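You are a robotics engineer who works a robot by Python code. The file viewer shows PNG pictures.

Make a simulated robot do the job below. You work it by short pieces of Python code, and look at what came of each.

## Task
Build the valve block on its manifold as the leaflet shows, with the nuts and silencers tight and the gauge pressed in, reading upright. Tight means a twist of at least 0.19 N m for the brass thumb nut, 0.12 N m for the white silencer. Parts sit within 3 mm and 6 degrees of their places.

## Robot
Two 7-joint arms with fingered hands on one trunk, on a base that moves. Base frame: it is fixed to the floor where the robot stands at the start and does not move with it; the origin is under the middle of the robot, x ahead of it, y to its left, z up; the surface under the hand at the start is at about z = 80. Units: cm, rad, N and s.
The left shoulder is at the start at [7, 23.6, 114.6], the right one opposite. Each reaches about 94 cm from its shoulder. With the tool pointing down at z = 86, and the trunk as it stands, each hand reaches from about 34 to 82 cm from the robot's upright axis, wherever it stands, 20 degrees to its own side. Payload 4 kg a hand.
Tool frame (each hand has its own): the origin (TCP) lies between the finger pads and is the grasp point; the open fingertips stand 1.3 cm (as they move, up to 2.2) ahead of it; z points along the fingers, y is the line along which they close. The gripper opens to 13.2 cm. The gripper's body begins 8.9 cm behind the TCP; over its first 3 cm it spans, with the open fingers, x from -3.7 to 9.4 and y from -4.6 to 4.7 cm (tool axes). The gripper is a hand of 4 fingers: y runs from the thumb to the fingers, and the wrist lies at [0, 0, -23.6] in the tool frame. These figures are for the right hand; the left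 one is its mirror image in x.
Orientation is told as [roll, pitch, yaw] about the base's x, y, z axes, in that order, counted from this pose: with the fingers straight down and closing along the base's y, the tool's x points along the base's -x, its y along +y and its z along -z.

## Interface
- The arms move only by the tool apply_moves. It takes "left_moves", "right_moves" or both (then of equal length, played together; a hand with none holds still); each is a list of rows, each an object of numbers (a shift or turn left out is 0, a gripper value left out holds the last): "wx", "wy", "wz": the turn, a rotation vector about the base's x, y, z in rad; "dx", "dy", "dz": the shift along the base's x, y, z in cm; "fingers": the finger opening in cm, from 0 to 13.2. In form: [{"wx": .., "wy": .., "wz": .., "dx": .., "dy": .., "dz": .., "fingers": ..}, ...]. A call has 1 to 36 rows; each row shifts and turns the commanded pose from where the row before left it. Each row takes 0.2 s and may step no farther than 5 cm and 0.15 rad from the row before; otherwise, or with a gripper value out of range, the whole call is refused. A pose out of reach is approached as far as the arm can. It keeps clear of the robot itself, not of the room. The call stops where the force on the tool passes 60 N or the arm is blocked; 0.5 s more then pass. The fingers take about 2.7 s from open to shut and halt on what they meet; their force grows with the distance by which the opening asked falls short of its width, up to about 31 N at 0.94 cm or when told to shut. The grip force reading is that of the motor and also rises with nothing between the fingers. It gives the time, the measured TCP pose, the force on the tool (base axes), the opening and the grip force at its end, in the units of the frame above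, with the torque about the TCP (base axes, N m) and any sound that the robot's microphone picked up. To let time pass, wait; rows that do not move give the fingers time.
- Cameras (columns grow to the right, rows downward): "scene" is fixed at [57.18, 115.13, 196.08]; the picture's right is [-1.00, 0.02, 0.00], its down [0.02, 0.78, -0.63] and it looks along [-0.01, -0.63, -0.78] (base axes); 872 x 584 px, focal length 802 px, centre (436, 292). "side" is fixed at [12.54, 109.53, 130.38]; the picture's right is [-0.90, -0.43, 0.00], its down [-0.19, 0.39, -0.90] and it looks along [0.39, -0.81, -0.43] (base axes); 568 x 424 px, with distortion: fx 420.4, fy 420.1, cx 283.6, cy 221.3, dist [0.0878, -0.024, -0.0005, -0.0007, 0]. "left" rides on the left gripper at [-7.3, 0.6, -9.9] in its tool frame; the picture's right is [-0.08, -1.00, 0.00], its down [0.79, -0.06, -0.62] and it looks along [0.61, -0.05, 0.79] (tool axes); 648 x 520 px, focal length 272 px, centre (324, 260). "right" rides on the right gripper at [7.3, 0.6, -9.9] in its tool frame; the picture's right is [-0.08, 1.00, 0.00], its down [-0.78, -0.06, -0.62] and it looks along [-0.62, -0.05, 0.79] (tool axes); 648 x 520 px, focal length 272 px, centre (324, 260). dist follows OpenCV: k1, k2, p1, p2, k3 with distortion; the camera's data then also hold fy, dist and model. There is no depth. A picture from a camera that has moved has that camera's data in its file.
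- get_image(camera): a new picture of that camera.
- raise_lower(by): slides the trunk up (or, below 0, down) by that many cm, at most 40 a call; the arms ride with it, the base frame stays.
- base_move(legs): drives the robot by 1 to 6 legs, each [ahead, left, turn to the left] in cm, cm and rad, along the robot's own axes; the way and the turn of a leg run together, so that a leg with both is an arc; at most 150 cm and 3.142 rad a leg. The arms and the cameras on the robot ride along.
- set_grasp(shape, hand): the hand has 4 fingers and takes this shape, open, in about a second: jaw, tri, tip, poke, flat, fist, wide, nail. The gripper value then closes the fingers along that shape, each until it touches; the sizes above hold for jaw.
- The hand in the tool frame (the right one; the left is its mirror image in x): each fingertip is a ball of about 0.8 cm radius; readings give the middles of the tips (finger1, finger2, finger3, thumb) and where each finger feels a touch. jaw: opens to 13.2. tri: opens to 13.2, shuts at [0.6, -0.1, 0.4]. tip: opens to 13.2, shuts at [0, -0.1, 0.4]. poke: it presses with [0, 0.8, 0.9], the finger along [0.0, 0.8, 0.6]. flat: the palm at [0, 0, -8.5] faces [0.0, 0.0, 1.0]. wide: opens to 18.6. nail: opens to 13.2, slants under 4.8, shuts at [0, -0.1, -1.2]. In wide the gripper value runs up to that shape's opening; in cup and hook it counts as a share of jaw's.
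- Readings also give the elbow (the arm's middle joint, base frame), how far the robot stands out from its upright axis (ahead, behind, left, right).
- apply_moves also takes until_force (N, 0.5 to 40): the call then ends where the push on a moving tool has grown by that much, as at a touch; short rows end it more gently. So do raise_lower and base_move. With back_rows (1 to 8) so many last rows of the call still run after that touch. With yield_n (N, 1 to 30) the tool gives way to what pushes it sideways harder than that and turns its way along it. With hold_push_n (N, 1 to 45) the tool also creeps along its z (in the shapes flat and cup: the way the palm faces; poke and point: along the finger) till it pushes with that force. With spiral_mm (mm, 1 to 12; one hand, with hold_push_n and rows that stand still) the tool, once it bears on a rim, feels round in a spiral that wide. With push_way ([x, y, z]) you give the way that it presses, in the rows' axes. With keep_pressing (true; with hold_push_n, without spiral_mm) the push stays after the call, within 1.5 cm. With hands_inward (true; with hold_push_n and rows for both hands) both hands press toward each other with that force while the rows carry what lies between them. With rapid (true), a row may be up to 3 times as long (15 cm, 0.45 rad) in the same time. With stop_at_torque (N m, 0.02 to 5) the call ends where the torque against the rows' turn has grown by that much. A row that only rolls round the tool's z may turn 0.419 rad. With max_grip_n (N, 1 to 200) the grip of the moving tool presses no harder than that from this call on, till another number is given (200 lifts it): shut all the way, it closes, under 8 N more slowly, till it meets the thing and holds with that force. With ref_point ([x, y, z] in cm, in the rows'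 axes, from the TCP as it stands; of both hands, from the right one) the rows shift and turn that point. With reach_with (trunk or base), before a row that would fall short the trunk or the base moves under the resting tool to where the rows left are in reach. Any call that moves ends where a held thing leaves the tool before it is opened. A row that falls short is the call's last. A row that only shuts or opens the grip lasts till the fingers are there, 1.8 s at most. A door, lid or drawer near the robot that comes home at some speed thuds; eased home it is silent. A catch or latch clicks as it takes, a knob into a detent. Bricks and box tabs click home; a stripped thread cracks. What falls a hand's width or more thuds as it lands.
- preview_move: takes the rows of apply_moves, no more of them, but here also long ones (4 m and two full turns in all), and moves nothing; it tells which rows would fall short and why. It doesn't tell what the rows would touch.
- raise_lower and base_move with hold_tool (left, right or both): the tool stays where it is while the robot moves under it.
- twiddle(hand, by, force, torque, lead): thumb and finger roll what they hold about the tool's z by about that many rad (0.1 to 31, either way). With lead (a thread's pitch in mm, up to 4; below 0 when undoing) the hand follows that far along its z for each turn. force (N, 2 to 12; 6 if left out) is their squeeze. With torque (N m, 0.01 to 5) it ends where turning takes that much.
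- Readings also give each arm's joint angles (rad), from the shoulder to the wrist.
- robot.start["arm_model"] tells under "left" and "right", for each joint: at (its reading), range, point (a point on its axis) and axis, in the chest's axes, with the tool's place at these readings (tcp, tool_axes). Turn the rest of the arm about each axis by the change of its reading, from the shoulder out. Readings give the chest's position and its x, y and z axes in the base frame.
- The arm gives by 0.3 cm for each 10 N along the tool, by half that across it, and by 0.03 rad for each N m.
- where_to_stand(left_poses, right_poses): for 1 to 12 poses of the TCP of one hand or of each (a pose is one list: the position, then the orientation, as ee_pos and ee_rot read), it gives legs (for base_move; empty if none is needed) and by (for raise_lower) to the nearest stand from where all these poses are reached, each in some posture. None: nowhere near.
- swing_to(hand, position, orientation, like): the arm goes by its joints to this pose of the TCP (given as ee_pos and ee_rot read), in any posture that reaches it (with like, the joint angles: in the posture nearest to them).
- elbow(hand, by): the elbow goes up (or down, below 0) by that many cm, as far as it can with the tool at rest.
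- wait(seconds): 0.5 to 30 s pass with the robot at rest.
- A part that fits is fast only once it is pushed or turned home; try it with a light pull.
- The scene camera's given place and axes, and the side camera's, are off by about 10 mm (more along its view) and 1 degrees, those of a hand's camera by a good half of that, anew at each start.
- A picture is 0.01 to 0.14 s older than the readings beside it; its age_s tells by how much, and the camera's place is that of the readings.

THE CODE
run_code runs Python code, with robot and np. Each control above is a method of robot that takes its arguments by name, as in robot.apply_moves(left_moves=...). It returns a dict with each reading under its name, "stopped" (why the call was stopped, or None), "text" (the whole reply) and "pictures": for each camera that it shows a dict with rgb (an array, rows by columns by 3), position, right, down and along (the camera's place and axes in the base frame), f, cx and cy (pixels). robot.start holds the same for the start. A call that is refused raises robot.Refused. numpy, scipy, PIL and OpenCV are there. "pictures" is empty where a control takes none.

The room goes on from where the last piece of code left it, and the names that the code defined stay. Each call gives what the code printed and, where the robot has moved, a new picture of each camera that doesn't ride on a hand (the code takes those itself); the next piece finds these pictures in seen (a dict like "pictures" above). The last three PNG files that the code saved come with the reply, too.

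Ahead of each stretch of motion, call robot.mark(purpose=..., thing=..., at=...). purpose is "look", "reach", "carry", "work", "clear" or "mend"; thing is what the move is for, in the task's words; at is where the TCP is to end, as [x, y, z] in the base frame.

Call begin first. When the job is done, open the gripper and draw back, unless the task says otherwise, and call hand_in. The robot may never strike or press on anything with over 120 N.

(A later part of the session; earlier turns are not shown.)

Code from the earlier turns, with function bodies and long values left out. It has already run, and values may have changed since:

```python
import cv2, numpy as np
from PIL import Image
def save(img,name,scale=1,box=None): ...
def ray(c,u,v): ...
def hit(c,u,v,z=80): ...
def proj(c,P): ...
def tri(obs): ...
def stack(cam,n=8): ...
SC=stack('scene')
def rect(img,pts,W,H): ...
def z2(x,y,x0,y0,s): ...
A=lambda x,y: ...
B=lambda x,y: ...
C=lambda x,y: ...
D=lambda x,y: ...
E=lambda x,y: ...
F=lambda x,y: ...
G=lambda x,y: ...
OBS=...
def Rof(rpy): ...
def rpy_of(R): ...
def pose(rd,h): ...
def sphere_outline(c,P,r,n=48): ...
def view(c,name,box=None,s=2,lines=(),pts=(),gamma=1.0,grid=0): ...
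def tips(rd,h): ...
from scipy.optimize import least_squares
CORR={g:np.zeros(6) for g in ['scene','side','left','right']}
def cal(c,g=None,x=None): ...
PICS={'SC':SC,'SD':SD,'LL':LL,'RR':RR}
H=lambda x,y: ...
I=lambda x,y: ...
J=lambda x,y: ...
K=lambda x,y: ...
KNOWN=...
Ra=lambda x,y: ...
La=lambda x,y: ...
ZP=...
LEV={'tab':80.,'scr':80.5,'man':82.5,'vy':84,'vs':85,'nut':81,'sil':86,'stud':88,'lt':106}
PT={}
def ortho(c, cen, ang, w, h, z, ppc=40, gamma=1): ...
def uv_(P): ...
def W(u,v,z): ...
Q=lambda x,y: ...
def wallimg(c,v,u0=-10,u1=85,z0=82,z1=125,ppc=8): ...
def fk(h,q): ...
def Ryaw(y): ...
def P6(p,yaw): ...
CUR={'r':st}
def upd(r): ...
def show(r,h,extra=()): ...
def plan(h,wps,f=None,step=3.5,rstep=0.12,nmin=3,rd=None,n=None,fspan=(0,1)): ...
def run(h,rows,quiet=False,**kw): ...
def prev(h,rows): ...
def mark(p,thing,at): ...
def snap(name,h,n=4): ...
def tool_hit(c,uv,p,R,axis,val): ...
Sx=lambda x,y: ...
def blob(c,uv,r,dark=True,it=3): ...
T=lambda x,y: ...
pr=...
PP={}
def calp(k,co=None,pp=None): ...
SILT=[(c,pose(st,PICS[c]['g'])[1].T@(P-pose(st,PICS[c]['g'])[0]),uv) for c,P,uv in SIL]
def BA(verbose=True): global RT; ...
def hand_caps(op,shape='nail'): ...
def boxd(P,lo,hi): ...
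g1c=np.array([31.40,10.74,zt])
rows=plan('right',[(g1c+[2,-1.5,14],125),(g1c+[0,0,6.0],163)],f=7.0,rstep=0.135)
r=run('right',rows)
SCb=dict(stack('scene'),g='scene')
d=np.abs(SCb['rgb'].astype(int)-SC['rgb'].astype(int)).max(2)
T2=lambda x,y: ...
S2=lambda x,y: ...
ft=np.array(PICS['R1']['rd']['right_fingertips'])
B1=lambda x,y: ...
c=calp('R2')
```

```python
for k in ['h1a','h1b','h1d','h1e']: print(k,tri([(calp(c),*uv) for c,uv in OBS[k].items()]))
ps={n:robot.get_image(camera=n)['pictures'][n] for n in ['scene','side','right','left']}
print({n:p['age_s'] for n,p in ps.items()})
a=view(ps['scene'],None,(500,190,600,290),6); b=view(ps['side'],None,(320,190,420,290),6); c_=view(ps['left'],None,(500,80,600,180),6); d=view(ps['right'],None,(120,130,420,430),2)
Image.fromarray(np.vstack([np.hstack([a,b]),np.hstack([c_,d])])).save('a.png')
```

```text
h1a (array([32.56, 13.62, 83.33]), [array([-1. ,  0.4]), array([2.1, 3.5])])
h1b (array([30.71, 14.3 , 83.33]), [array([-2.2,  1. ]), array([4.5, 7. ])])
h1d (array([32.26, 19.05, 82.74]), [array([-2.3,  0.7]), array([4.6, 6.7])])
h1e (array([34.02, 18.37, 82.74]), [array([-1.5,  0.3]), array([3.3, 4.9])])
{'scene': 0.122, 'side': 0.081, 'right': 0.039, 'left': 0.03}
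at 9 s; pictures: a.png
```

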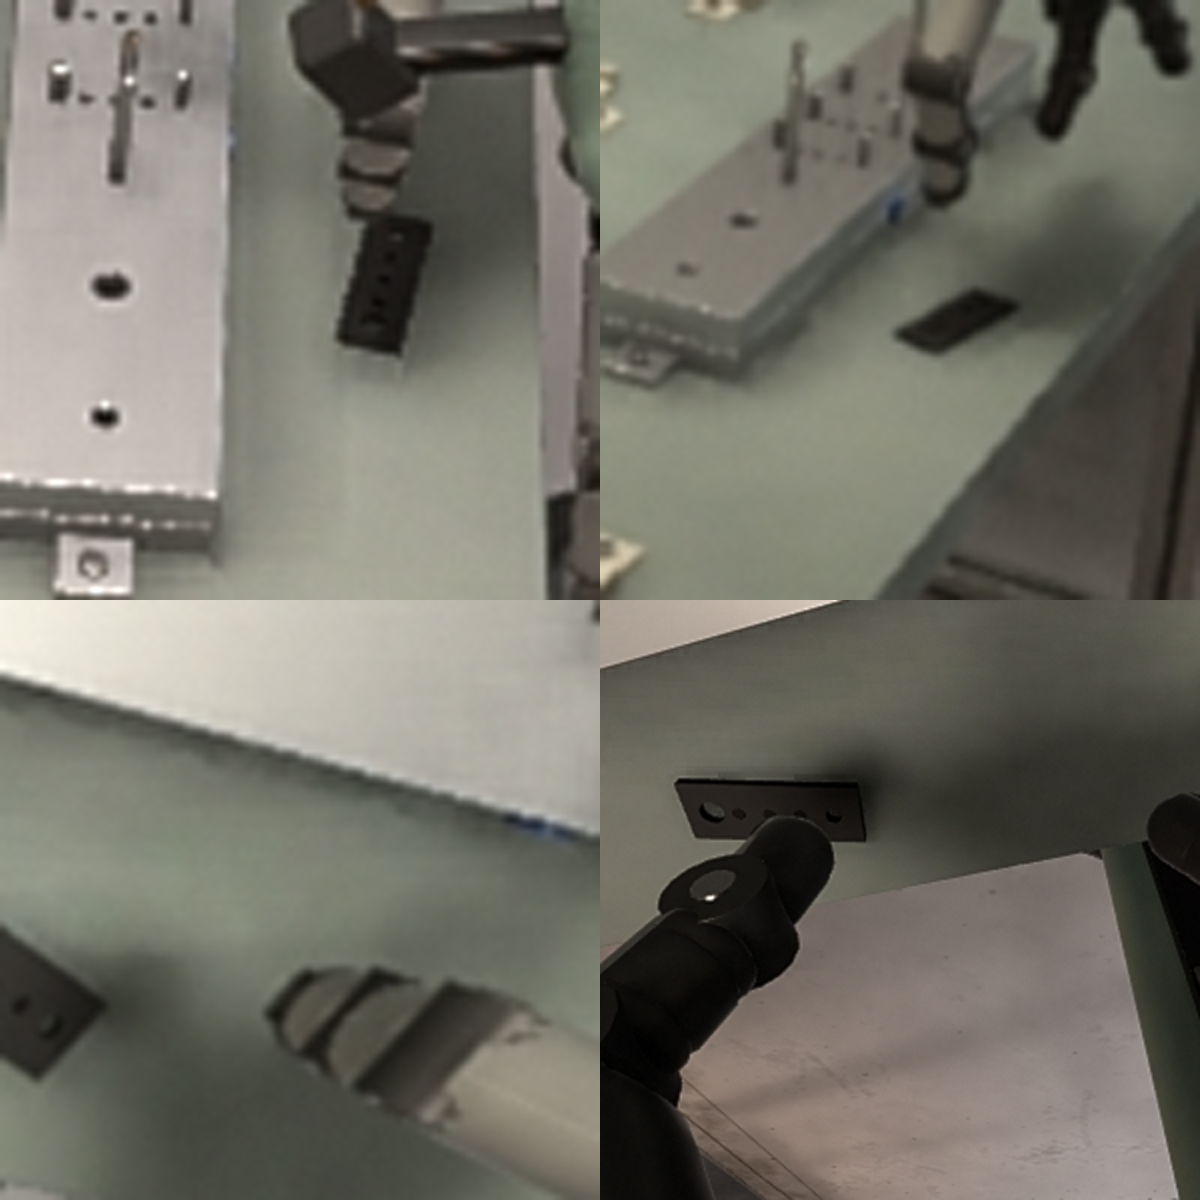

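```python
c=snap('L1','left',1)
view(c,'a.png',(460,110,540,180),12)
for k in ['h1a','h1b','h1d','h1e']: OBS[k].pop('SCb'); PT.pop(k)
BA()
for k in list(pr)+['pin1n','pin2n','stud1top','stud2top','silhole1','silhole2','gaugehole']: print(k,PT[k],uv_(PT[k]))
for k in ['h1a','h1b','h1d','h1e']: print(k,PT[k],proj(calp('L1'),PT[k]))
view(calp('L1'),'a.png',(460,110,540,180),12,pts=[proj(calp('L1'),PT[k]) for k in ['h1a','h1b','h1d','h1e']])
```

```text
cost 59.7 rt 0.875
scene [-1.   -0.67 -1.45] [-1.58 -0.15  0.19]
side [-0.5   0.44  0.44] [0.32 0.31 0.11]
left [0.58 0.35 0.36] [ 0.71 -0.04 -0.49]
right [ 0.26 -0.17  0.5 ] [-0.09  0.5  -0.13]
{'tab': 80.32, 'scr': 80.36, 'man': 82.95, 'vy': 83.68, 'vs': 84.53, 'nut': 81.42, 'sil': 85.89, 'stud': 89.44, 'lt': 106.47, 'pin': 84.15, 'gk': 80.2}
big {('sil28', 'R2'): [-1.7], ('sil31', 'R2'): [1.3], ('sil32', 'R2'): [1.6], ('sil33', 'R2'): [1.3], ('sil36', 'R1'): [1.9], ('sil37', 'R1'): [1.9], ('sil38', 'R1'): [1.9], ('sil39', 'R1'): [-1.4], ('sil42', 'R1'): [-2.1]}
pp {'LL': [0.0, 0.0, -0.0, 0.5, -0.3, 0.2], 'RR': [-0.0, 0.1, -0.0, 1.2, -0.0, 0.0], 'R1': [0.1, 0.1, 0.1, -1.0, -1.1, 0.3], 'R2': [-0.1, -0.2, -0.0, -0.2, 0.2, -0.3]}
p3f [39.9   0.55 82.95] [ 5.24 39.56 82.95]
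p3c [38.9   0.68 82.95] [ 5.25 38.55 82.95]
p3n [37.91  0.8  82.95] [ 5.25 37.56 82.95]
p2f [40.37  4.31 82.95] [ 9.02 39.58 82.95]
p2c [39.36  4.42 82.95] [ 9.02 38.57 82.95]
p2n [38.38  4.55 82.95] [ 9.03 37.58 82.95]
p1f [40.82  8.06 82.95] [12.8  39.59 82.95]
p1c [39.84  8.18 82.95] [12.8  38.6  82.95]
p1n [38.85  8.36 82.95] [12.86 37.6  82.95]
pin1n [37.77  8.52 84.13] [12.9  36.51 84.13]
pin2n [37.29  4.7  84.17] [ 9.05 36.48 84.17]
stud1top [40.17 11.57 89.45] [16.21 38.53 89.45]
stud2top [38.42 -2.68 89.43] [ 1.85 38.47 89.43]
silhole1 [40.71 16.1  82.95] [20.78 38.54 82.95]
silhole2 [37.9  -7.23 82.95] [-2.73 38.49 82.95]
gaugehole [41.34 21.43 82.95] [26.14 38.54 82.95]
h1a [31.4  15.24 80.2 ] [520.87 146.32]
h1b [29.42 16.11 80.2 ] [508.57 159.42]
h1d [31.65 21.42 80.2 ] [481.2  140.81]
h1e [33.58 20.61 80.2 ] [492.6  126.93]
at 9 s; pictures: a.png
```

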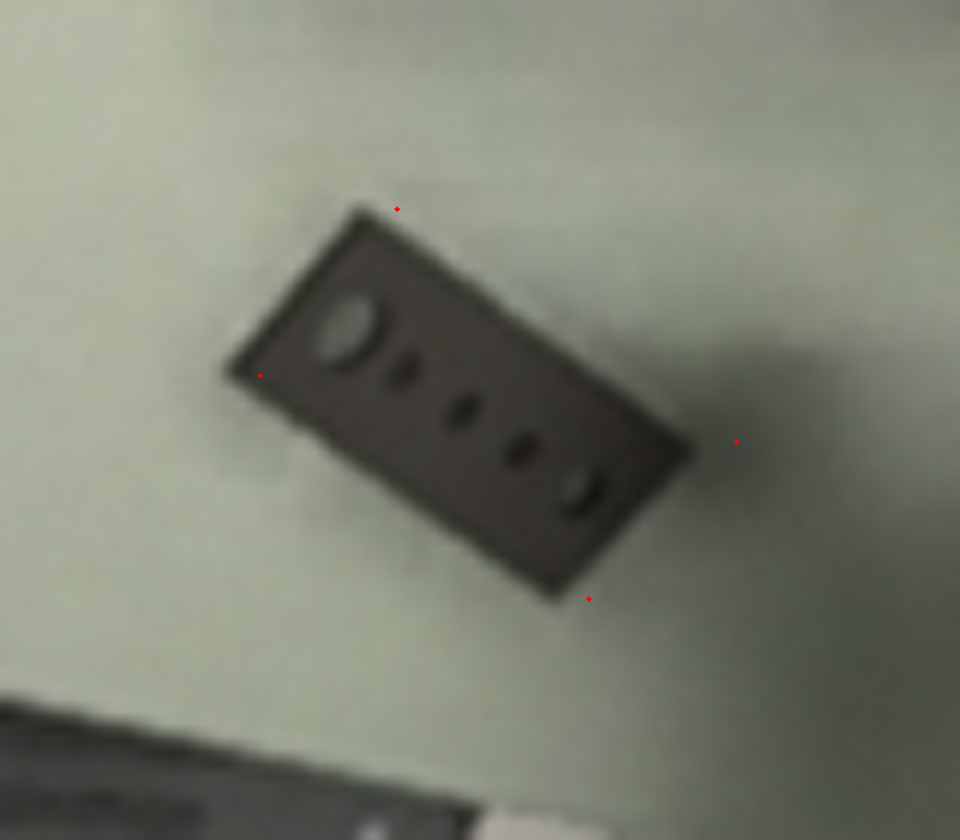

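```python
import inspect
src_BA=None
def rad_of(P): return 0.96 if P[1]<0 else 0.80
def BA(verbose=True,nfev=25):
    gs=list(CORR); pn=[k for k in OBS]; ln=list(LEV)
    used={c for o in OBS.values() for c in o}|{s[0] for s in SILT}
    hp=[k for k in PICS if PICS[k]['g'] in('left','right') and k in used]
    for k in hp: PP.setdefault(k,np.zeros(6)); PICS[k]['tcp']=pose(PICS[k]['rd'],PICS[k]['g'])[0]
    for k in pn:
        if k not in PT:
            o=[(calp(c),*uv) for c,uv in OBS[k].items()]
            PT[k]=tri(o)[0] if k not in ZP else hit(*o[-1],LEV[ZP[k][0]]+ZP[k][1])
    x0=np.concatenate([CORR[g] for g in gs]+[PT[k] for k in pn]+[PP[k] for k in hp]+[[LEV[k] for k in ln]])
    idx={c:([i for i,k in enumerate(pn) if c in OBS[k]]) for c in used}; uvs={c:np.array([OBS[pn[i]][c] for i in idx[c]]).reshape(-1,2) for c in used}
    zi=[i for i,k in enumerate(pn) if k in ZP]; zl=[ln.index(ZP[pn[i]][0]) for i in zi]; zo=np.array([ZP[pn[i]][1] for i in zi]); zs=np.array([0.015 if ZP[pn[i]][0] in('man','pin','gk') else 0.08 for i in zi])
    def un(x):
        co={g:x[6*i:6*i+6] for i,g in enumerate(gs)}; n=24
        pt=x[n:n+3*len(pn)].reshape(-1,3); n+=3*len(pn)
        pp={k:x[n+6*i:n+6*i+6] for i,k in enumerate(hp)}; n+=6*len(hp)
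        return co,pt,pp,x[n:]
    TP={k:pose(PICS[k]['rd'],PICS[k]['g']) for k in hp}
    def f(x,det=False):
        co,pt,pp,lv=un(x); cs={k:calp(k,co,pp) for k in used}; r=[]; D_={}
        for g in gs:
            s=1 if g in('scene','side') else .55
            r+=[co[g][:3]/(np.array([.8,.8,1.3])*s),co[g][3:]/(0.014*s)]
        for k in hp: r+=[pp[k][:3]/0.025,pp[k][3:]/0.0015]
        for c in sorted(used):
            if len(idx[c]):
                e=proj(cs[c],pt[idx[c]])-uvs[c]; r.append(e.ravel()/0.5)
                if det: D_.update({(pn[i],c):e[j] for j,i in enumerate(idx[c])})
        r.append((pt[zi,2]-lv[zl]-zo)/zs)
        for i,(c,P,uv) in enumerate(KNOWN):
            e=proj(cs[c],P)-uv; D_[('kn%d'%i,c)]=e; r.append(e/1.0)
        c0={k:cal(PICS[k],x=co[PICS[k]['g']]) for k in {s[0] for s in SILT}}
        for i,(c,P,uv) in enumerate(SILT):
            d=ray(c0[c],*uv); w=TP[c][0]+TP[c][1]@P-c0[c]['position']; e=np.linalg.norm(w-d*(w@d))-rad_of(P); D_[('sil%d'%i,c)]=np.array([e*10]); r.append([e/0.07])
        r.append([(lv[ln.index(k)]-v)/s for k,(v,s) in LP.items()]); r.append([(lv[ln.index('gk')]-lv[ln.index('tab')]-0.23)/0.04])
        return D_ if det else np.concatenate(r)
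    s=least_squares(f,x0,loss='soft_l1',f_scale=2,x_scale='jac',max_nfev=nfev)
    co,pt,pp,lv=un(s.x); CORR.update(co);PT.update(dict(zip(pn,pt)));LEV.update(dict(zip(ln,lv)));PP.update(pp)
    if verbose:
        print('cost',round(s.cost,1)); 
        for g in gs: print(g,co[g][:3],np.degrees(co[g][3:]))
        print({k:round(float(v),2) for k,v in LEV.items()})
        print('big',{k:np.round(v,1).tolist() for k,v in f(s.x,True).items() if np.abs(v).max()>1.2})
        print('pp',{k:np.round(np.r_[v[:3]*10,v[3:]*1000],1).tolist() for k,v in list(pp.items())[-4:]})
LP={'tab':(80,0.5)}
for k in ['leaf_br','leaf_bl','barhole1']: ZP.pop(k)
T3=lambda x,y:z2(x,y,460,110,12)
for k,q in {'h1a':(698,453),'h1b':(555,604),'h1d':(222,372),'h1e':(360,203)}.items(): OBS[k]['L1']=T3(*q)
BA()
for k in ['h1a','h1b','h1d','h1e','p1c','p2c','p3c']: print(k,PT[k])
g1c=np.mean([PT[k] for k in ['h1a','h1b','h1d','h1e']],0); d=PT['h1e']+PT['h1d']-PT['h1a']-PT['h1b']; a1=np.degrees(np.arctan2(d[1],d[0])); print(g1c,a1,np.linalg.norm(d)/2)
mark('reach','gasket',[g1c[0],g1c[1],80.2])
r=run('right',plan('right',[((g1c[0],g1c[1],81.9),a1+90)],f=5.6,step=2.2)); print(r['right_fingertips'])
c=snap('R3','right',1)
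view(c,'a.png',(170,170,480,340),5,[sphere_outline(c,P,rr_) for P,rr_ in zip(tips(r,'right'),(.8,.8,.8,.96))],[proj(c,PT[k]) for k in ['h1a','h1b','h1d','h1e']],gamma=.55)
view(seen['side'],'b.png',(340,190,420,270),12,gamma=.7)
```

```text
cost 71.1
scene [-1.01 -0.79 -1.74] [-1.65 -0.16  0.23]
side [-0.55  0.45  0.25] [0.29 0.31 0.16]
left [0.44 0.36 0.35] [ 0.72  0.12 -0.44]
right [ 0.34 -0.18  0.5 ] [-0.12  0.42 -0.1 ]
{'tab': 79.87, 'scr': 80.3, 'man': 82.88, 'vy': 83.62, 'vs': 84.48, 'nut': 81.38, 'sil': 85.8, 'stud': 89.38, 'lt': 106.47, 'pin': 84.21, 'gk': 80.1}
big {('sil28', 'R2'): [-2.0], ('sil32', 'R2'): [1.8], ('sil33', 'R2'): [1.6], ('sil36', 'R1'): [1.6], ('sil37', 'R1'): [1.5], ('sil38', 'R1'): [1.4], ('sil39', 'R1'): [-1.2], ('sil42', 'R1'): [-1.9]}
pp {'RR': [-0.0, 0.0, 0.0, 0.6, -0.1, 0.2], 'R1': [0.2, -0.2, -0.0, -1.4, -1.0, 0.8], 'R2': [-0.2, 0.1, 0.1, 0.7, 0.3, -0.1], 'L1': [0.0, -0.1, 0.1, -3.6, -0.1, 0.4]}
h1a [31.3  15.31 80.09]
h1b [29.32 16.17 80.1 ]
h1d [31.58 21.55 80.09]
h1e [33.54 20.73 80.09]
p1c [39.83  8.2  82.88]
p2c [39.35  4.44 82.88]
p3c [38.89  0.69 82.88]
[31.43 18.44 80.09] 67.4011585513785 5.847807010860159
stopped: None t 11.3 | ee_pos=[31.56, 18.62, 81.84] ee_rot=[0.005, -0.003, 2.749] wrist_force=[0.7, 0.2, 0.3] ft_torque=[-0.01, -0.01, 0.05] opening=5.5 gripper_force=0.2 joint angles=[1.901, -0.386, -1.847, 1.679, -1.14, 0.264, -0.672] elbow=[36.65, -7.85, 123.63]
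  > right joints allow a turn about the tool's z of: [3.665, -0.175]
[[2.31, 10.33, -1.33], [-0.01, 3.55, -0.55], [-2.26, 10.26, -1.15], [0.01, -3.79, -0.66]]
at 11 s; pictures: scene, side, a.png, b.png
```

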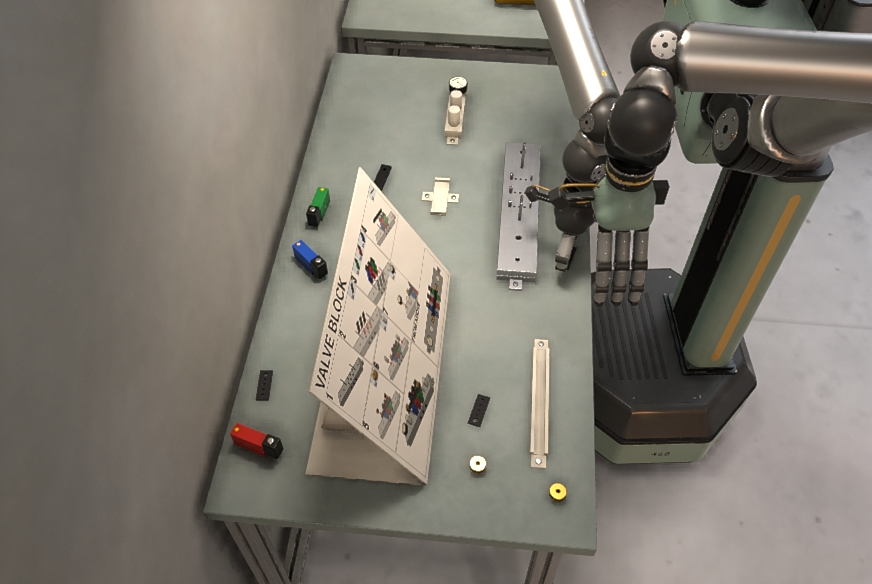

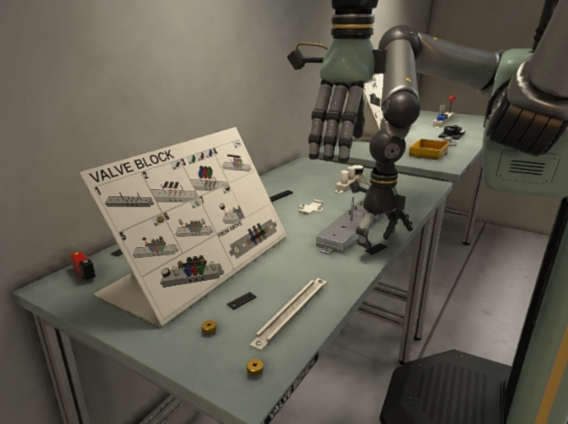

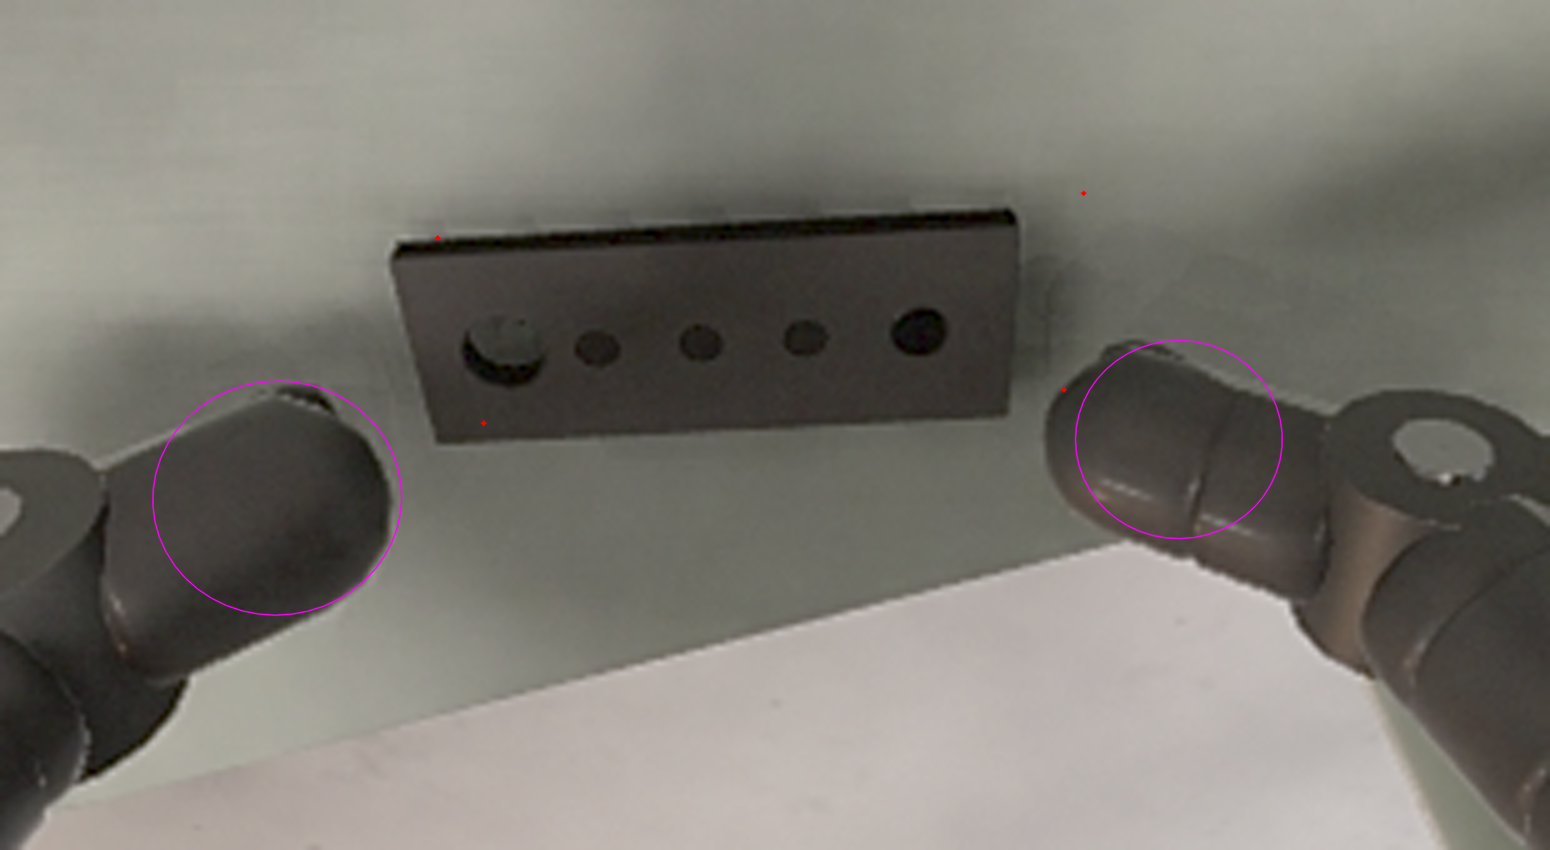

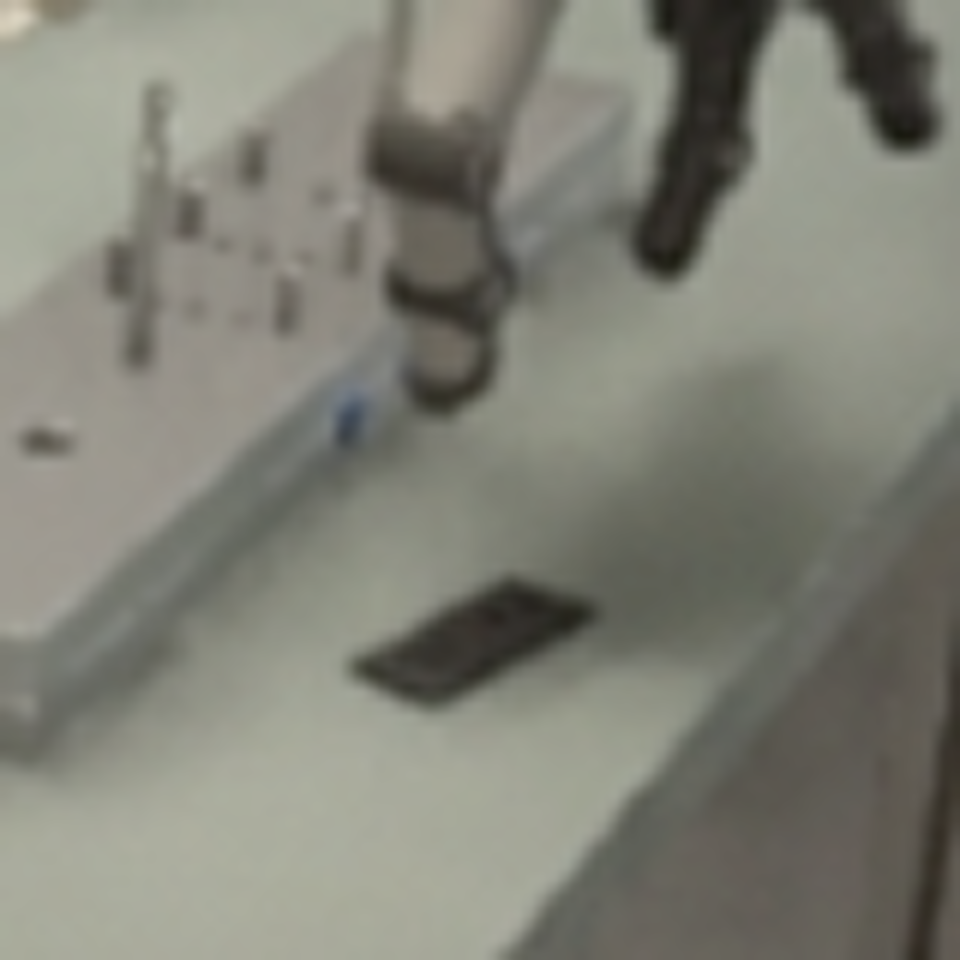

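```python
T4=lambda x,y:z2(x,y,170,170,5)
for k,q in {'h1a':(1020,226),'h1b':(1007,414),'h1d':(436,443),'h1e':(389,260)}.items(): OBS[k].pop('R2'); OBS[k]['R3']=T4(*q)
ft=np.array(PICS['R3']['rd']['right_fingertips'])
for q in [(391,500),(380,455),(352,420),(375,562),(340,598)]: SILT.append(('R3',ft[3],T4(*q)))
for q in [(1044,432),(1058,390),(1085,368),(1055,478),(1085,513)]: SILT.append(('R3',ft[1],T4(*q)))
BA()
for k in ['h1a','h1b','h1d','h1e','p1c','p2c','p3c']: print(k,PT[k])
g1c=np.mean([PT[k] for k in ['h1a','h1b','h1d','h1e']],0); d=PT['h1e']+PT['h1d']-PT['h1a']-PT['h1b']; a1=np.degrees(np.arctan2(d[1],d[0])); print(g1c,a1,np.linalg.norm(d)/2)
p,R=pose(CUR['r'],'right'); c=cal(PICS['R3'])
print('gasket in tool',[R.T@(PT[k]-p) for k in ['h1a','h1b','h1d','h1e']])
for nm,q in {'f nail':(1130,356),'t nail':(312,408),'f dist':(1442,452)}.items(): print(nm,[tool_hit(c,T4(*q),p,R,0,x) for x in (0.9,0.3,0)])
print('holes',[R.T@(hit(c,*T4(*q),LEV['gk'])-p) for q in [(504,350),(462,350),(546,350),(919,332),(891,333),(947,331),(701,342)]])
print('thick',R.T@(hit(c,*T4(700,243),LEV['gk'])-p),[R.T@(hit(c,*T4(700,227),LEV['gk']-t)-p) for t in (.2,.25,.3)])
```

```text
cost 77.4
scene [-1.02 -0.74 -1.59] [-1.62 -0.14  0.21]
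side [-0.55  0.43  0.35] [0.29 0.33 0.13]
left [0.5  0.36 0.37] [ 0.72 -0.08 -0.53]
right [ 0.4  -0.18  0.5 ] [-0.1   0.39 -0.16]
{'tab': 79.93, 'scr': 80.34, 'man': 82.9, 'vy': 83.64, 'vs': 84.49, 'nut': 81.41, 'sil': 85.83, 'stud': 89.4, 'lt': 106.46, 'pin': 84.29, 'gk': 80.16}
big {('sil28', 'R2'): [-1.5], ('sil32', 'R2'): [1.4], ('sil33', 'R2'): [1.3], ('sil36', 'R1'): [2.1], ('sil37', 'R1'): [2.0], ('sil38', 'R1'): [1.8], ('sil39', 'R1'): [-1.7], ('sil42', 'R1'): [-2.3], ('sil48', 'R3'): [2.0], ('sil49', 'R3'): [1.8], ('sil51', 'R3'): [1.6]}
pp {'R1': [0.4, -0.3, 0.0, -0.9, -1.3, 0.5], 'R2': [-0.3, 0.2, 0.0, 0.3, 0.1, 0.5], 'L1': [-0.0, 0.0, -0.0, 0.9, 0.2, -0.2], 'R3': [0.0, -0.0, 0.0, -0.0, -0.0, -0.0]}
h1a [31.26 15.87 80.16]
h1b [29.32 16.72 80.16]
h1d [31.6  22.03 80.16]
h1e [33.55 21.18 80.16]
p1c [39.81  8.21 82.9 ]
p2c [39.33  4.45 82.9 ]
p3c [38.87  0.7  82.9 ]
[31.43 18.95 80.16] 66.74058452443617 5.782667237505207
gasket in tool [array([0.78, 2.64, 1.69]), array([-1.34,  2.6 ,  1.7 ]), array([-1.26, -3.18,  1.67]), array([ 0.86, -3.14,  1.67])]
f nail [array([ 0.9 ,  3.13, -0.63]), array([0.3 , 3.36, 0.23]), array([0.  , 3.48, 0.66])]
t nail [array([ 0.9 , -3.22, -0.68]), array([ 0.3 , -3.61,  0.18]), array([ 0.  , -3.81,  0.61])]
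f dist [array([ 0.9 ,  4.95, -1.99]), array([ 0.3 ,  5.36, -1.26]), array([-0.  ,  5.57, -0.9 ])]
holes [array([-0.2 , -2.27,  1.67]), array([-0.17, -2.68,  1.67]), array([-0.23, -1.87,  1.67]), array([-0.29,  1.72,  1.69]), array([-0.29,  1.45,  1.69]), array([-0.3 ,  1.99,  1.69]), array([-0.25, -0.37,  1.68])]
thick [ 0.82 -0.27  1.68] [array([ 0.88, -0.27,  1.88]), array([ 0.85, -0.28,  1.93]), array([ 0.83, -0.28,  1.98])]
at 11 s; pictures: none, as the robot has not moved
```

```python
Rg=Ryaw(a1+90); tgt=g1c+0.12*Rg[:,1]
r=run('right',plan('right',[((tgt[0],tgt[1],80.9),a1+90)],f=5.28,n=4)); print(r['right_fingertips'])
c=snap('R4','right',1); p,R=pose(r,'right')
print('gasket in tool',R.T@(g1c-p))
view(c,'a.png',(170,170,480,340),5,[],[proj(c,PT[k]) for k in ['h1a','h1b','h1d','h1e']],gamma=.55)
```

```text
stopped: None t 12.5 | ee_pos=[31.22, 18.87, 81.02] ee_rot=[-0.006, 0.001, 2.737] wrist_force=[-0.5, -1.3, 0.3] ft_torque=[0.01, 0.02, 0.02] opening=5.14 gripper_force=0.1 joint angles=[1.885, -0.394, -1.857, 1.681, -1.131, 0.234, -0.648] elbow=[36.62, -7.48, 123.0]
  > right joints allow a turn about the tool's z of: [3.665, 0.0]
[[2.37, 10.23, -1.24], [-0.03, 3.4, -0.82], [-2.27, 10.15, -1.14], [0.05, -3.48, -0.95]]
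gasket in tool [ 0.16 -0.15  0.86]
at 12 s; pictures: scene, side, a.png
```

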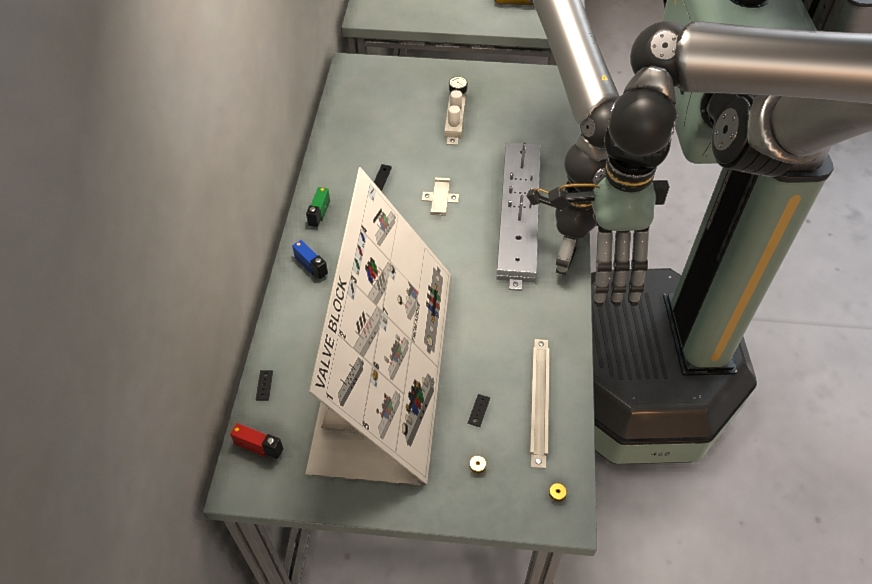

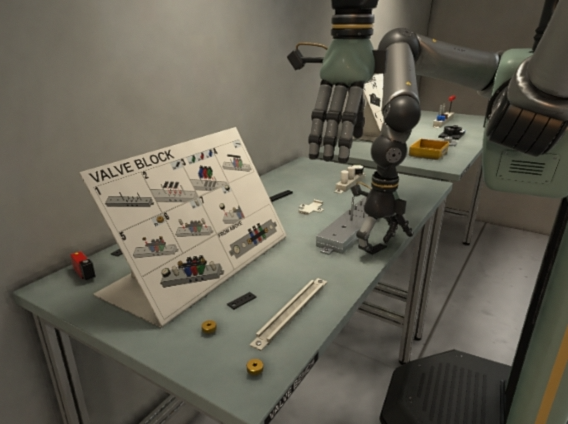

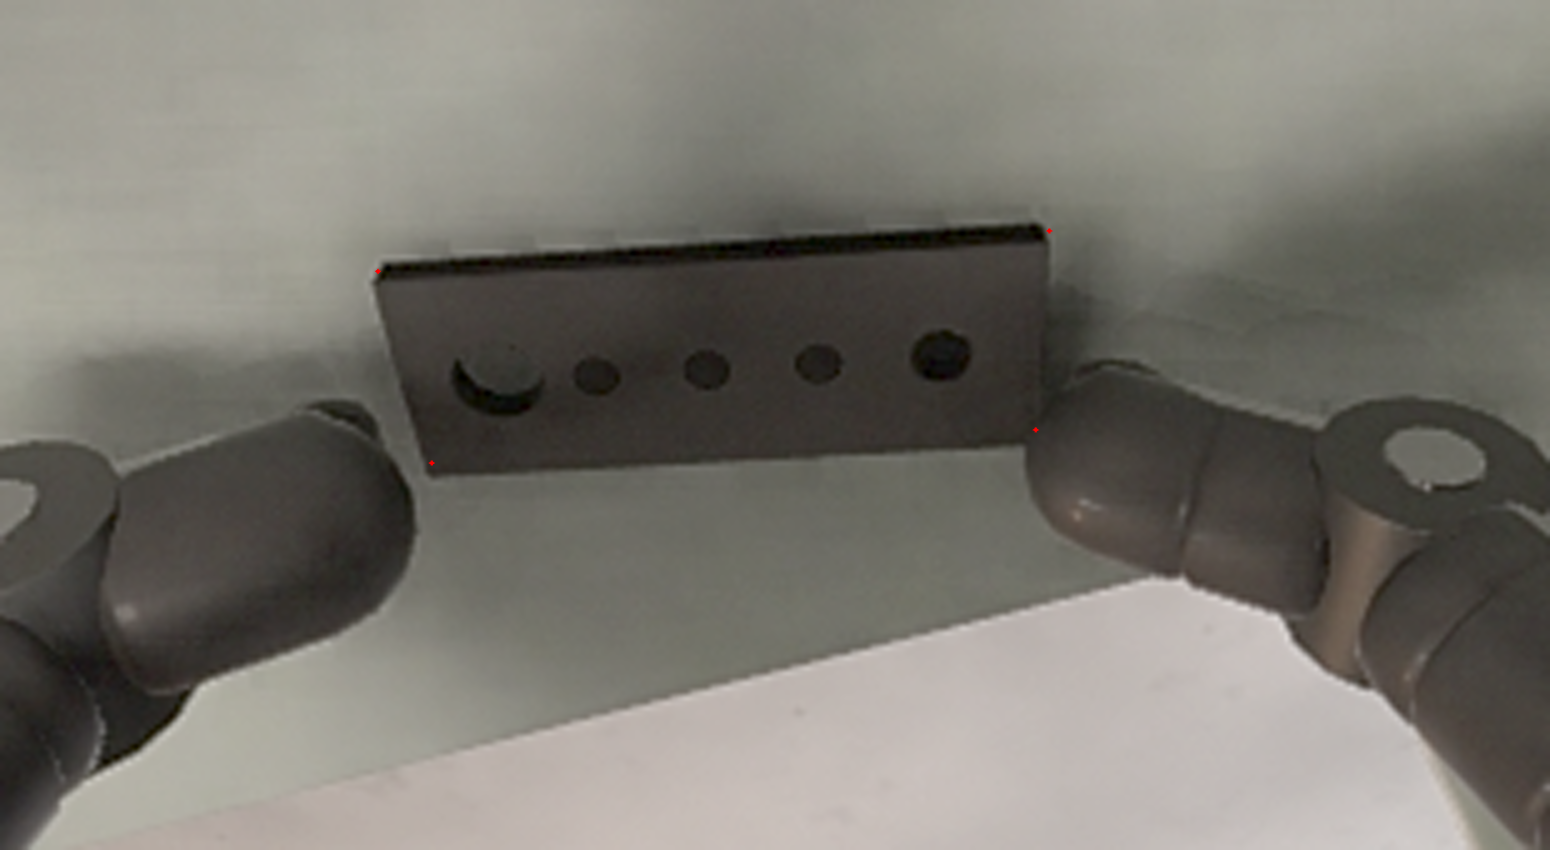

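```python
for nm,q in {'f nail':(1118,374),'t nail':(340,418),'t nail c':(366,432)}.items(): print(nm,[tool_hit(c,T4(*q),p,R,0,x) for x in (0.3,0)])
print([tool_hit(c,T4(*q),p,R,2,0.9) for q in [(1050,240),(433,477),(373,282)]])
def rel(d=(0,0,0),yaw=0,n=1,f=None,w=None):
    d=np.array(d,float)/n; w=np.array([0,0,np.radians(yaw)] if w is None else w,float)/n
    rw=dict(dx=float(d[0]),dy=float(d[1]),dz=float(d[2]),wx=float(w[0]),wy=float(w[1]),wz=float(w[2]))
    if f is not None: rw['fingers']=float(f)
    return [dict(rw) for _ in range(n)]
sh=-0.05*R[:,1]+0.05*R[:,0]
r=run('right',rel((sh[0],sh[1],-0.5),n=2)+rel((0,0,-1.2),n=8),until_force=4); print(r['right_fingertips'])
c=snap('R5','right',1)
view(c,'a.png',(170,170,480,340),5,gamma=.55)
```

```text
f nail [array([ 0.3 ,  3.23, -0.02]), array([0.  , 3.34, 0.4 ])]
t nail [array([ 0.3 , -3.41,  0.03]), array([ 0.  , -3.59,  0.45])]
t nail c [array([ 0.3 , -3.13, -0.2 ]), array([ 0.  , -3.3 ,  0.21])]
[array([1.1 , 2.77, 0.9 ]), array([-1.09, -3.08,  0.9 ]), array([ 1.11, -3.11,  0.9 ])]
stopped: stopped in row 8 (right hand): the force on the tool changed by as much as was asked; the commanded pose now lies on the row's line, as far along as the tool got t 14.5 | ee_pos=[31.26, 18.98, 80.14] ee_rot=[-0.006, 0.001, 2.737] wrist_force=[-0.1, 0.0, 2.8] ft_torque=[-0.05, -0.02, 0.03] opening=5.21 gripper_force=0.0 joint angles=[1.819, -0.393, -1.845, 1.66, -1.18, 0.187, -0.677] elbow=[37.1, -7.77, 121.35]
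  > right_touch: [-, [-0.11, 3.06, -0.03], -, [-0.06, -2.94, -0.14]]
  > right joints allow a turn about the tool's z of: [3.665, -0.175]
  > stopped in row 8 (right hand): the force on the tool changed by as much as was asked; the commanded pose now lies on the row's line, as far along as the tool got
[[2.37, 10.23, -1.24], [-0.03, 3.4, -0.82], [-2.32, 10.21, -1.28], [-0.03, -3.7, -0.94]]
at 15 s; pictures: scene, side, a.png
```

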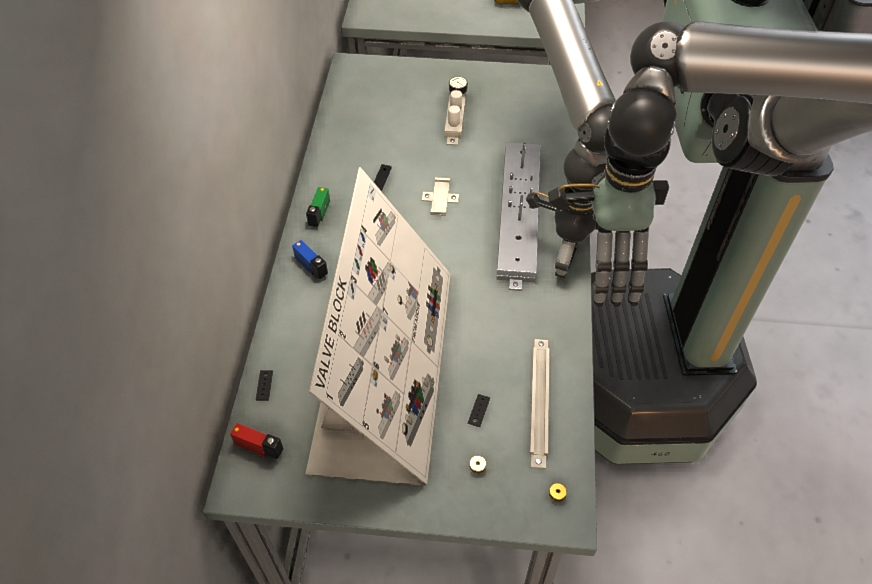

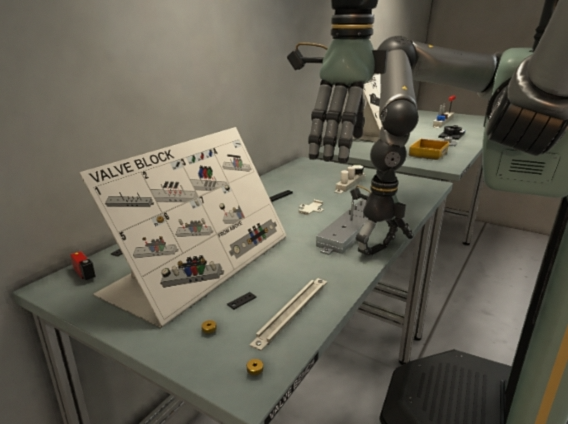

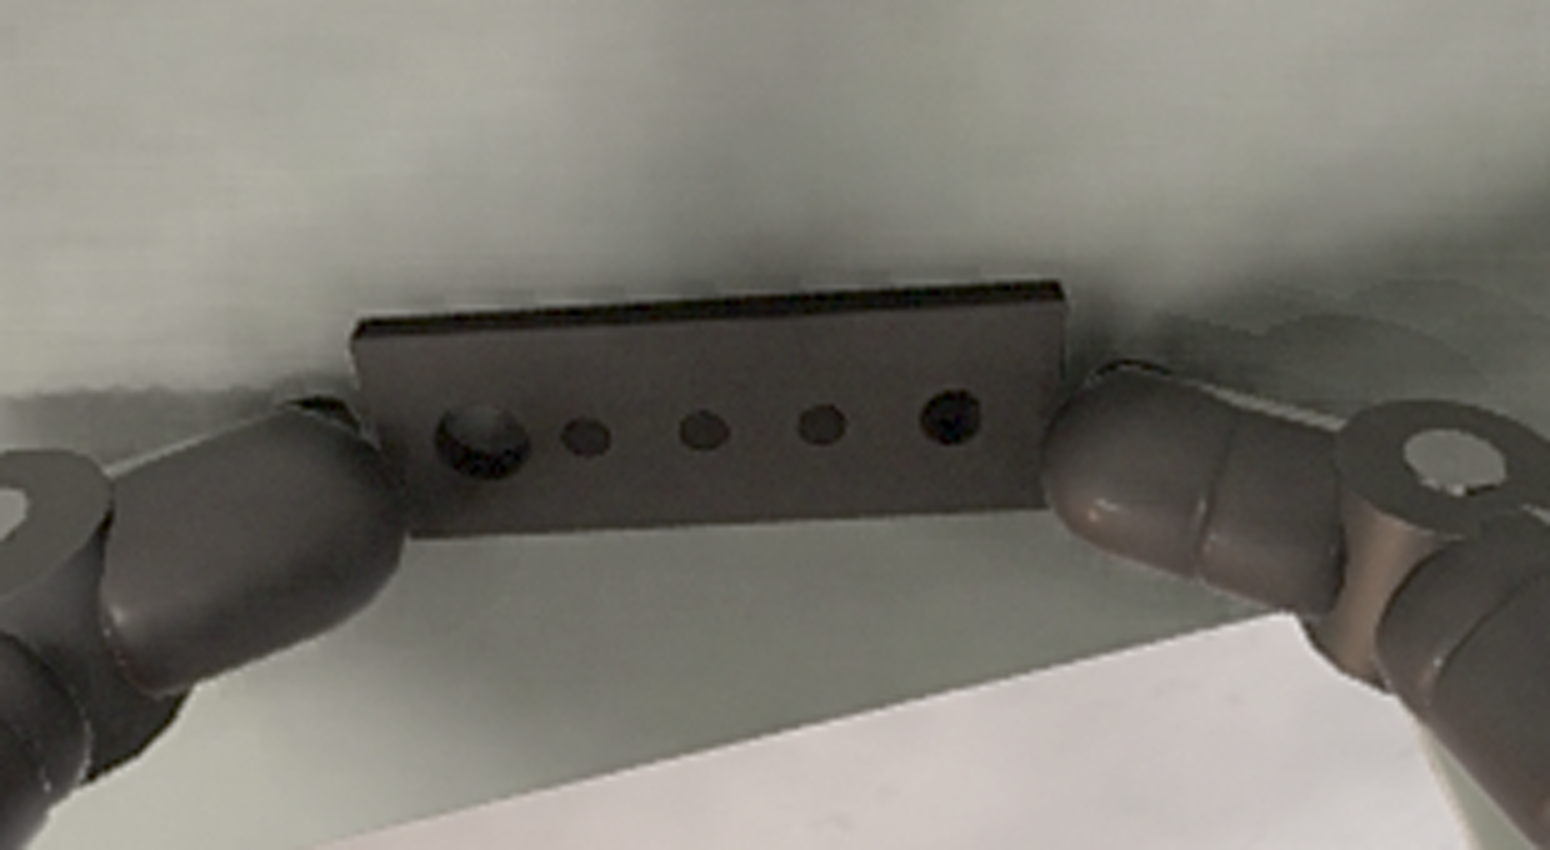

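```python
p,R=pose(CUR['r'],'right')
for z in (-0.2,-0.1,0,0.1):
    a,b=[tool_hit(c,T4(*q),p,R,2,z) for q in [(1067,301),(351,339)]]; print(z,a,b,np.linalg.norm(a-b))
r=run('right',rel(n=2),hold_push_n=5); print(r['right_fingertips'])
r=run('right',rel(n=3,f=0),hold_push_n=5,max_grip_n=6); print(r['right_fingertips'])
c=snap('R6','right',1)
view(c,'a.png',(170,170,480,340),5,gamma=.55)
```

```text
-0.2 [ 1.35  2.87 -0.2 ] [ 1.41 -2.81 -0.2 ] 5.683509684406219
-0.1 [ 1.29  2.89 -0.1 ] [ 1.35 -2.85 -0.1 ] 5.745968183099387
0 [1.22 2.91 0.  ] [ 1.28 -2.89  0.  ] 5.808426681792555
0.1 [1.16 2.94 0.1 ] [ 1.22 -2.93  0.1 ] 5.870885180485723
stopped: None t 15.1 | ee_pos=[31.29, 18.97, 80.13] ee_rot=[-0.004, 0.001, 2.734] wrist_force=[-1.5, 0.9, 4.1] ft_torque=[-0.08, 0.05, -0.03] opening=5.24 gripper_force=0.0 joint angles=[1.819, -0.393, -1.847, 1.656, -1.18, 0.19, -0.681] elbow=[37.1, -7.77, 121.35]
  > right_touch: [-, [-0.17, 3.06, 0.12], -, [-0.2, -3.1, -0.07]]
  > right joints allow a turn about the tool's z of: [3.665, -0.349]
[[2.37, 10.23, -1.24], [-0.03, 3.4, -0.82], [-2.32, 10.21, -1.28], [-0.03, -3.7, -0.94]]
stopped: None t 16.2 | ee_pos=[31.31, 18.94, 80.1] ee_rot=[-0.006, 0.002, 2.734] wrist_force=[-0.1, 0.4, 6.8] ft_torque=[-0.11, 0.01, -0.01] opening=5.12 gripper_force=5.4 joint angles=[1.817, -0.391, -1.847, 1.66, -1.18, 0.187, -0.679] elbow=[37.1, -7.77, 121.35]
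  > right_touch: [[2.22, 9.61, 0.04], [0.0, 2.88, -0.38], -, [-0.01, -2.92, -0.21]]
  > right joints allow a turn about the tool's z of: [3.665, -0.175]
[[2.33, 9.61, -0.67], [-0.03, 3.33, -0.81], [-2.22, 9.51, -0.54], [-0.03, -3.4, -1.06]]
at 16 s; pictures: scene, side, a.png
```

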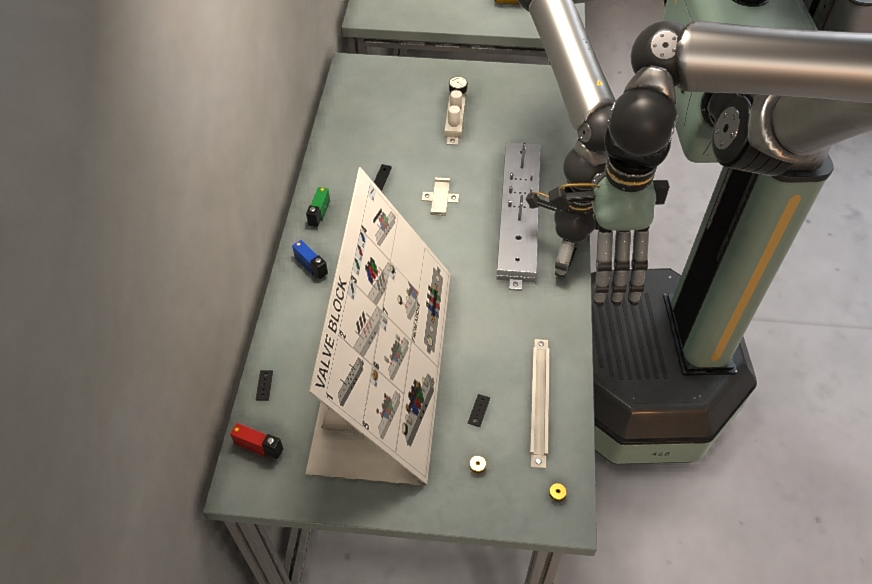

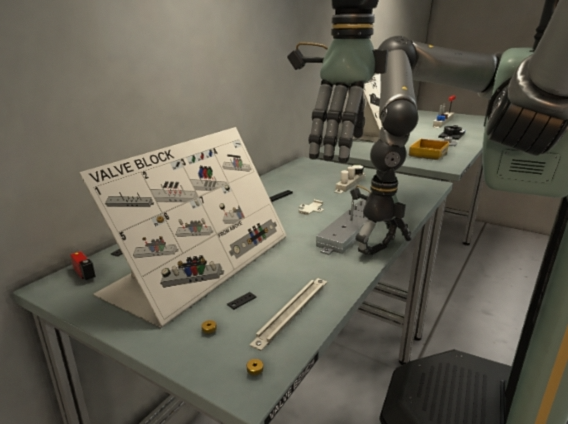

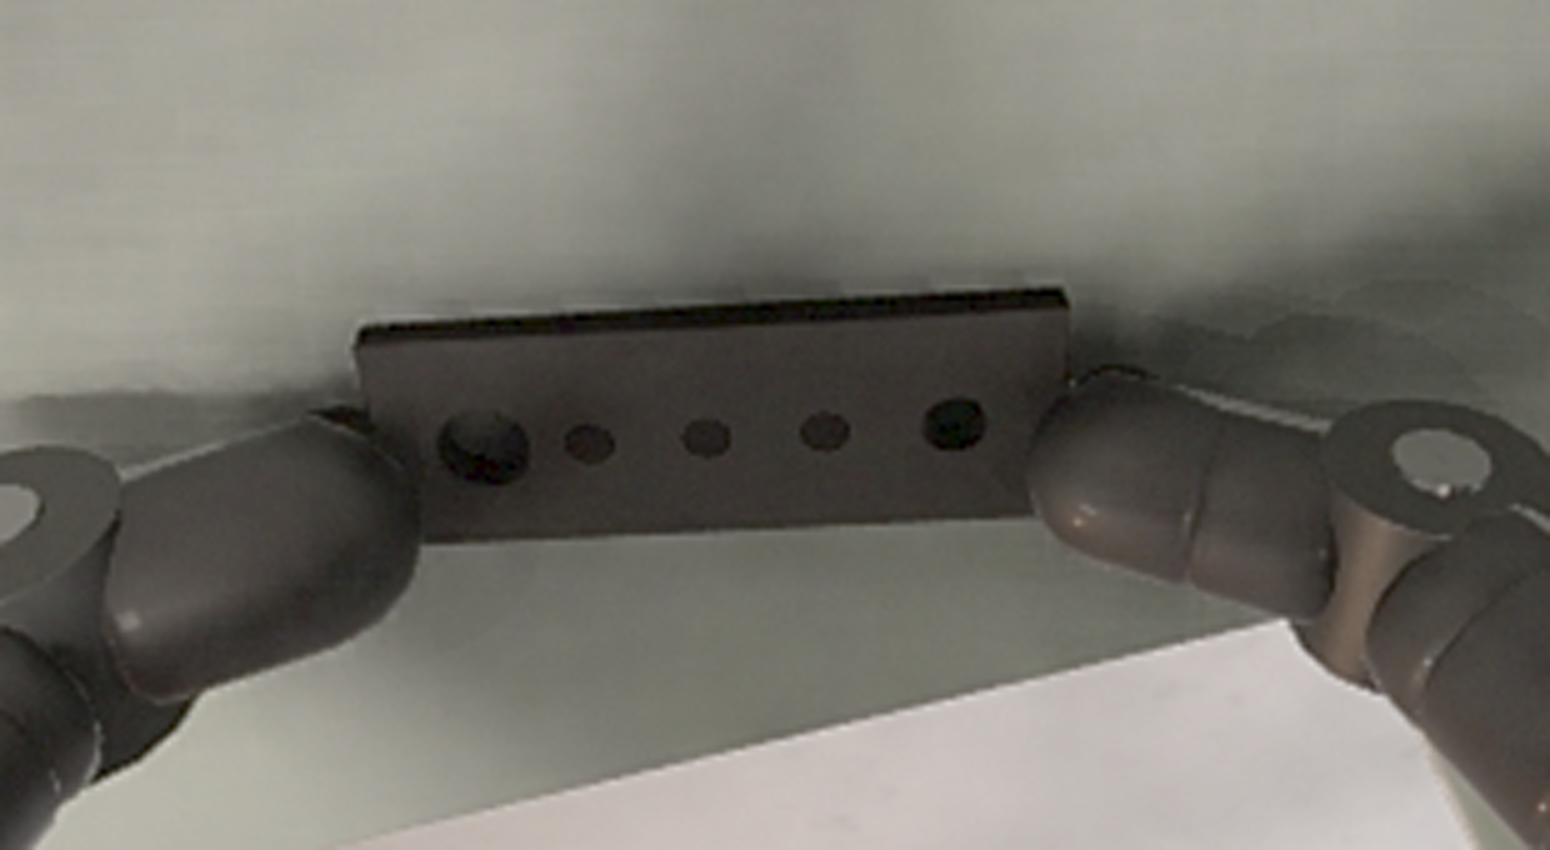

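```python
ST={1:12.85,2:9.05,3:5.26}; VM=38.55
mark('carry','gasket',W(ST[1],VM,83.5))
r=run('right',rel((0,0,0.4))+rel((0,0,3.2),n=4)); print(r['right_fingertips'])
c=snap('R7','right',1)
view(c,'a.png',(170,170,480,340),5,gamma=.55)
```

```text
stopped: None t 17.7 | ee_pos=[31.39, 18.83, 83.54] ee_rot=[-0.003, 0.004, 2.737] wrist_force=[-1.2, 0.0, 0.3] ft_torque=[-0.03, 0.0, 0.0] opening=5.14 gripper_force=6.1 joint angles=[1.874, -0.368, -1.777, 1.681, -1.222, 0.237, -0.672] elbow=[37.17, -7.9, 123.38]
  > right_touch: [-, [-0.03, 3.02, -0.08], -, [-0.14, -2.81, -0.2]]
  > right joints allow a turn about the tool's z of: [3.665, -0.698]
[[2.31, 7.86, 0.34], [-0.03, 3.33, -0.81], [-2.28, 8.93, -0.21], [-0.03, -3.4, -1.06]]
at 18 s; pictures: scene, side, a.png
```

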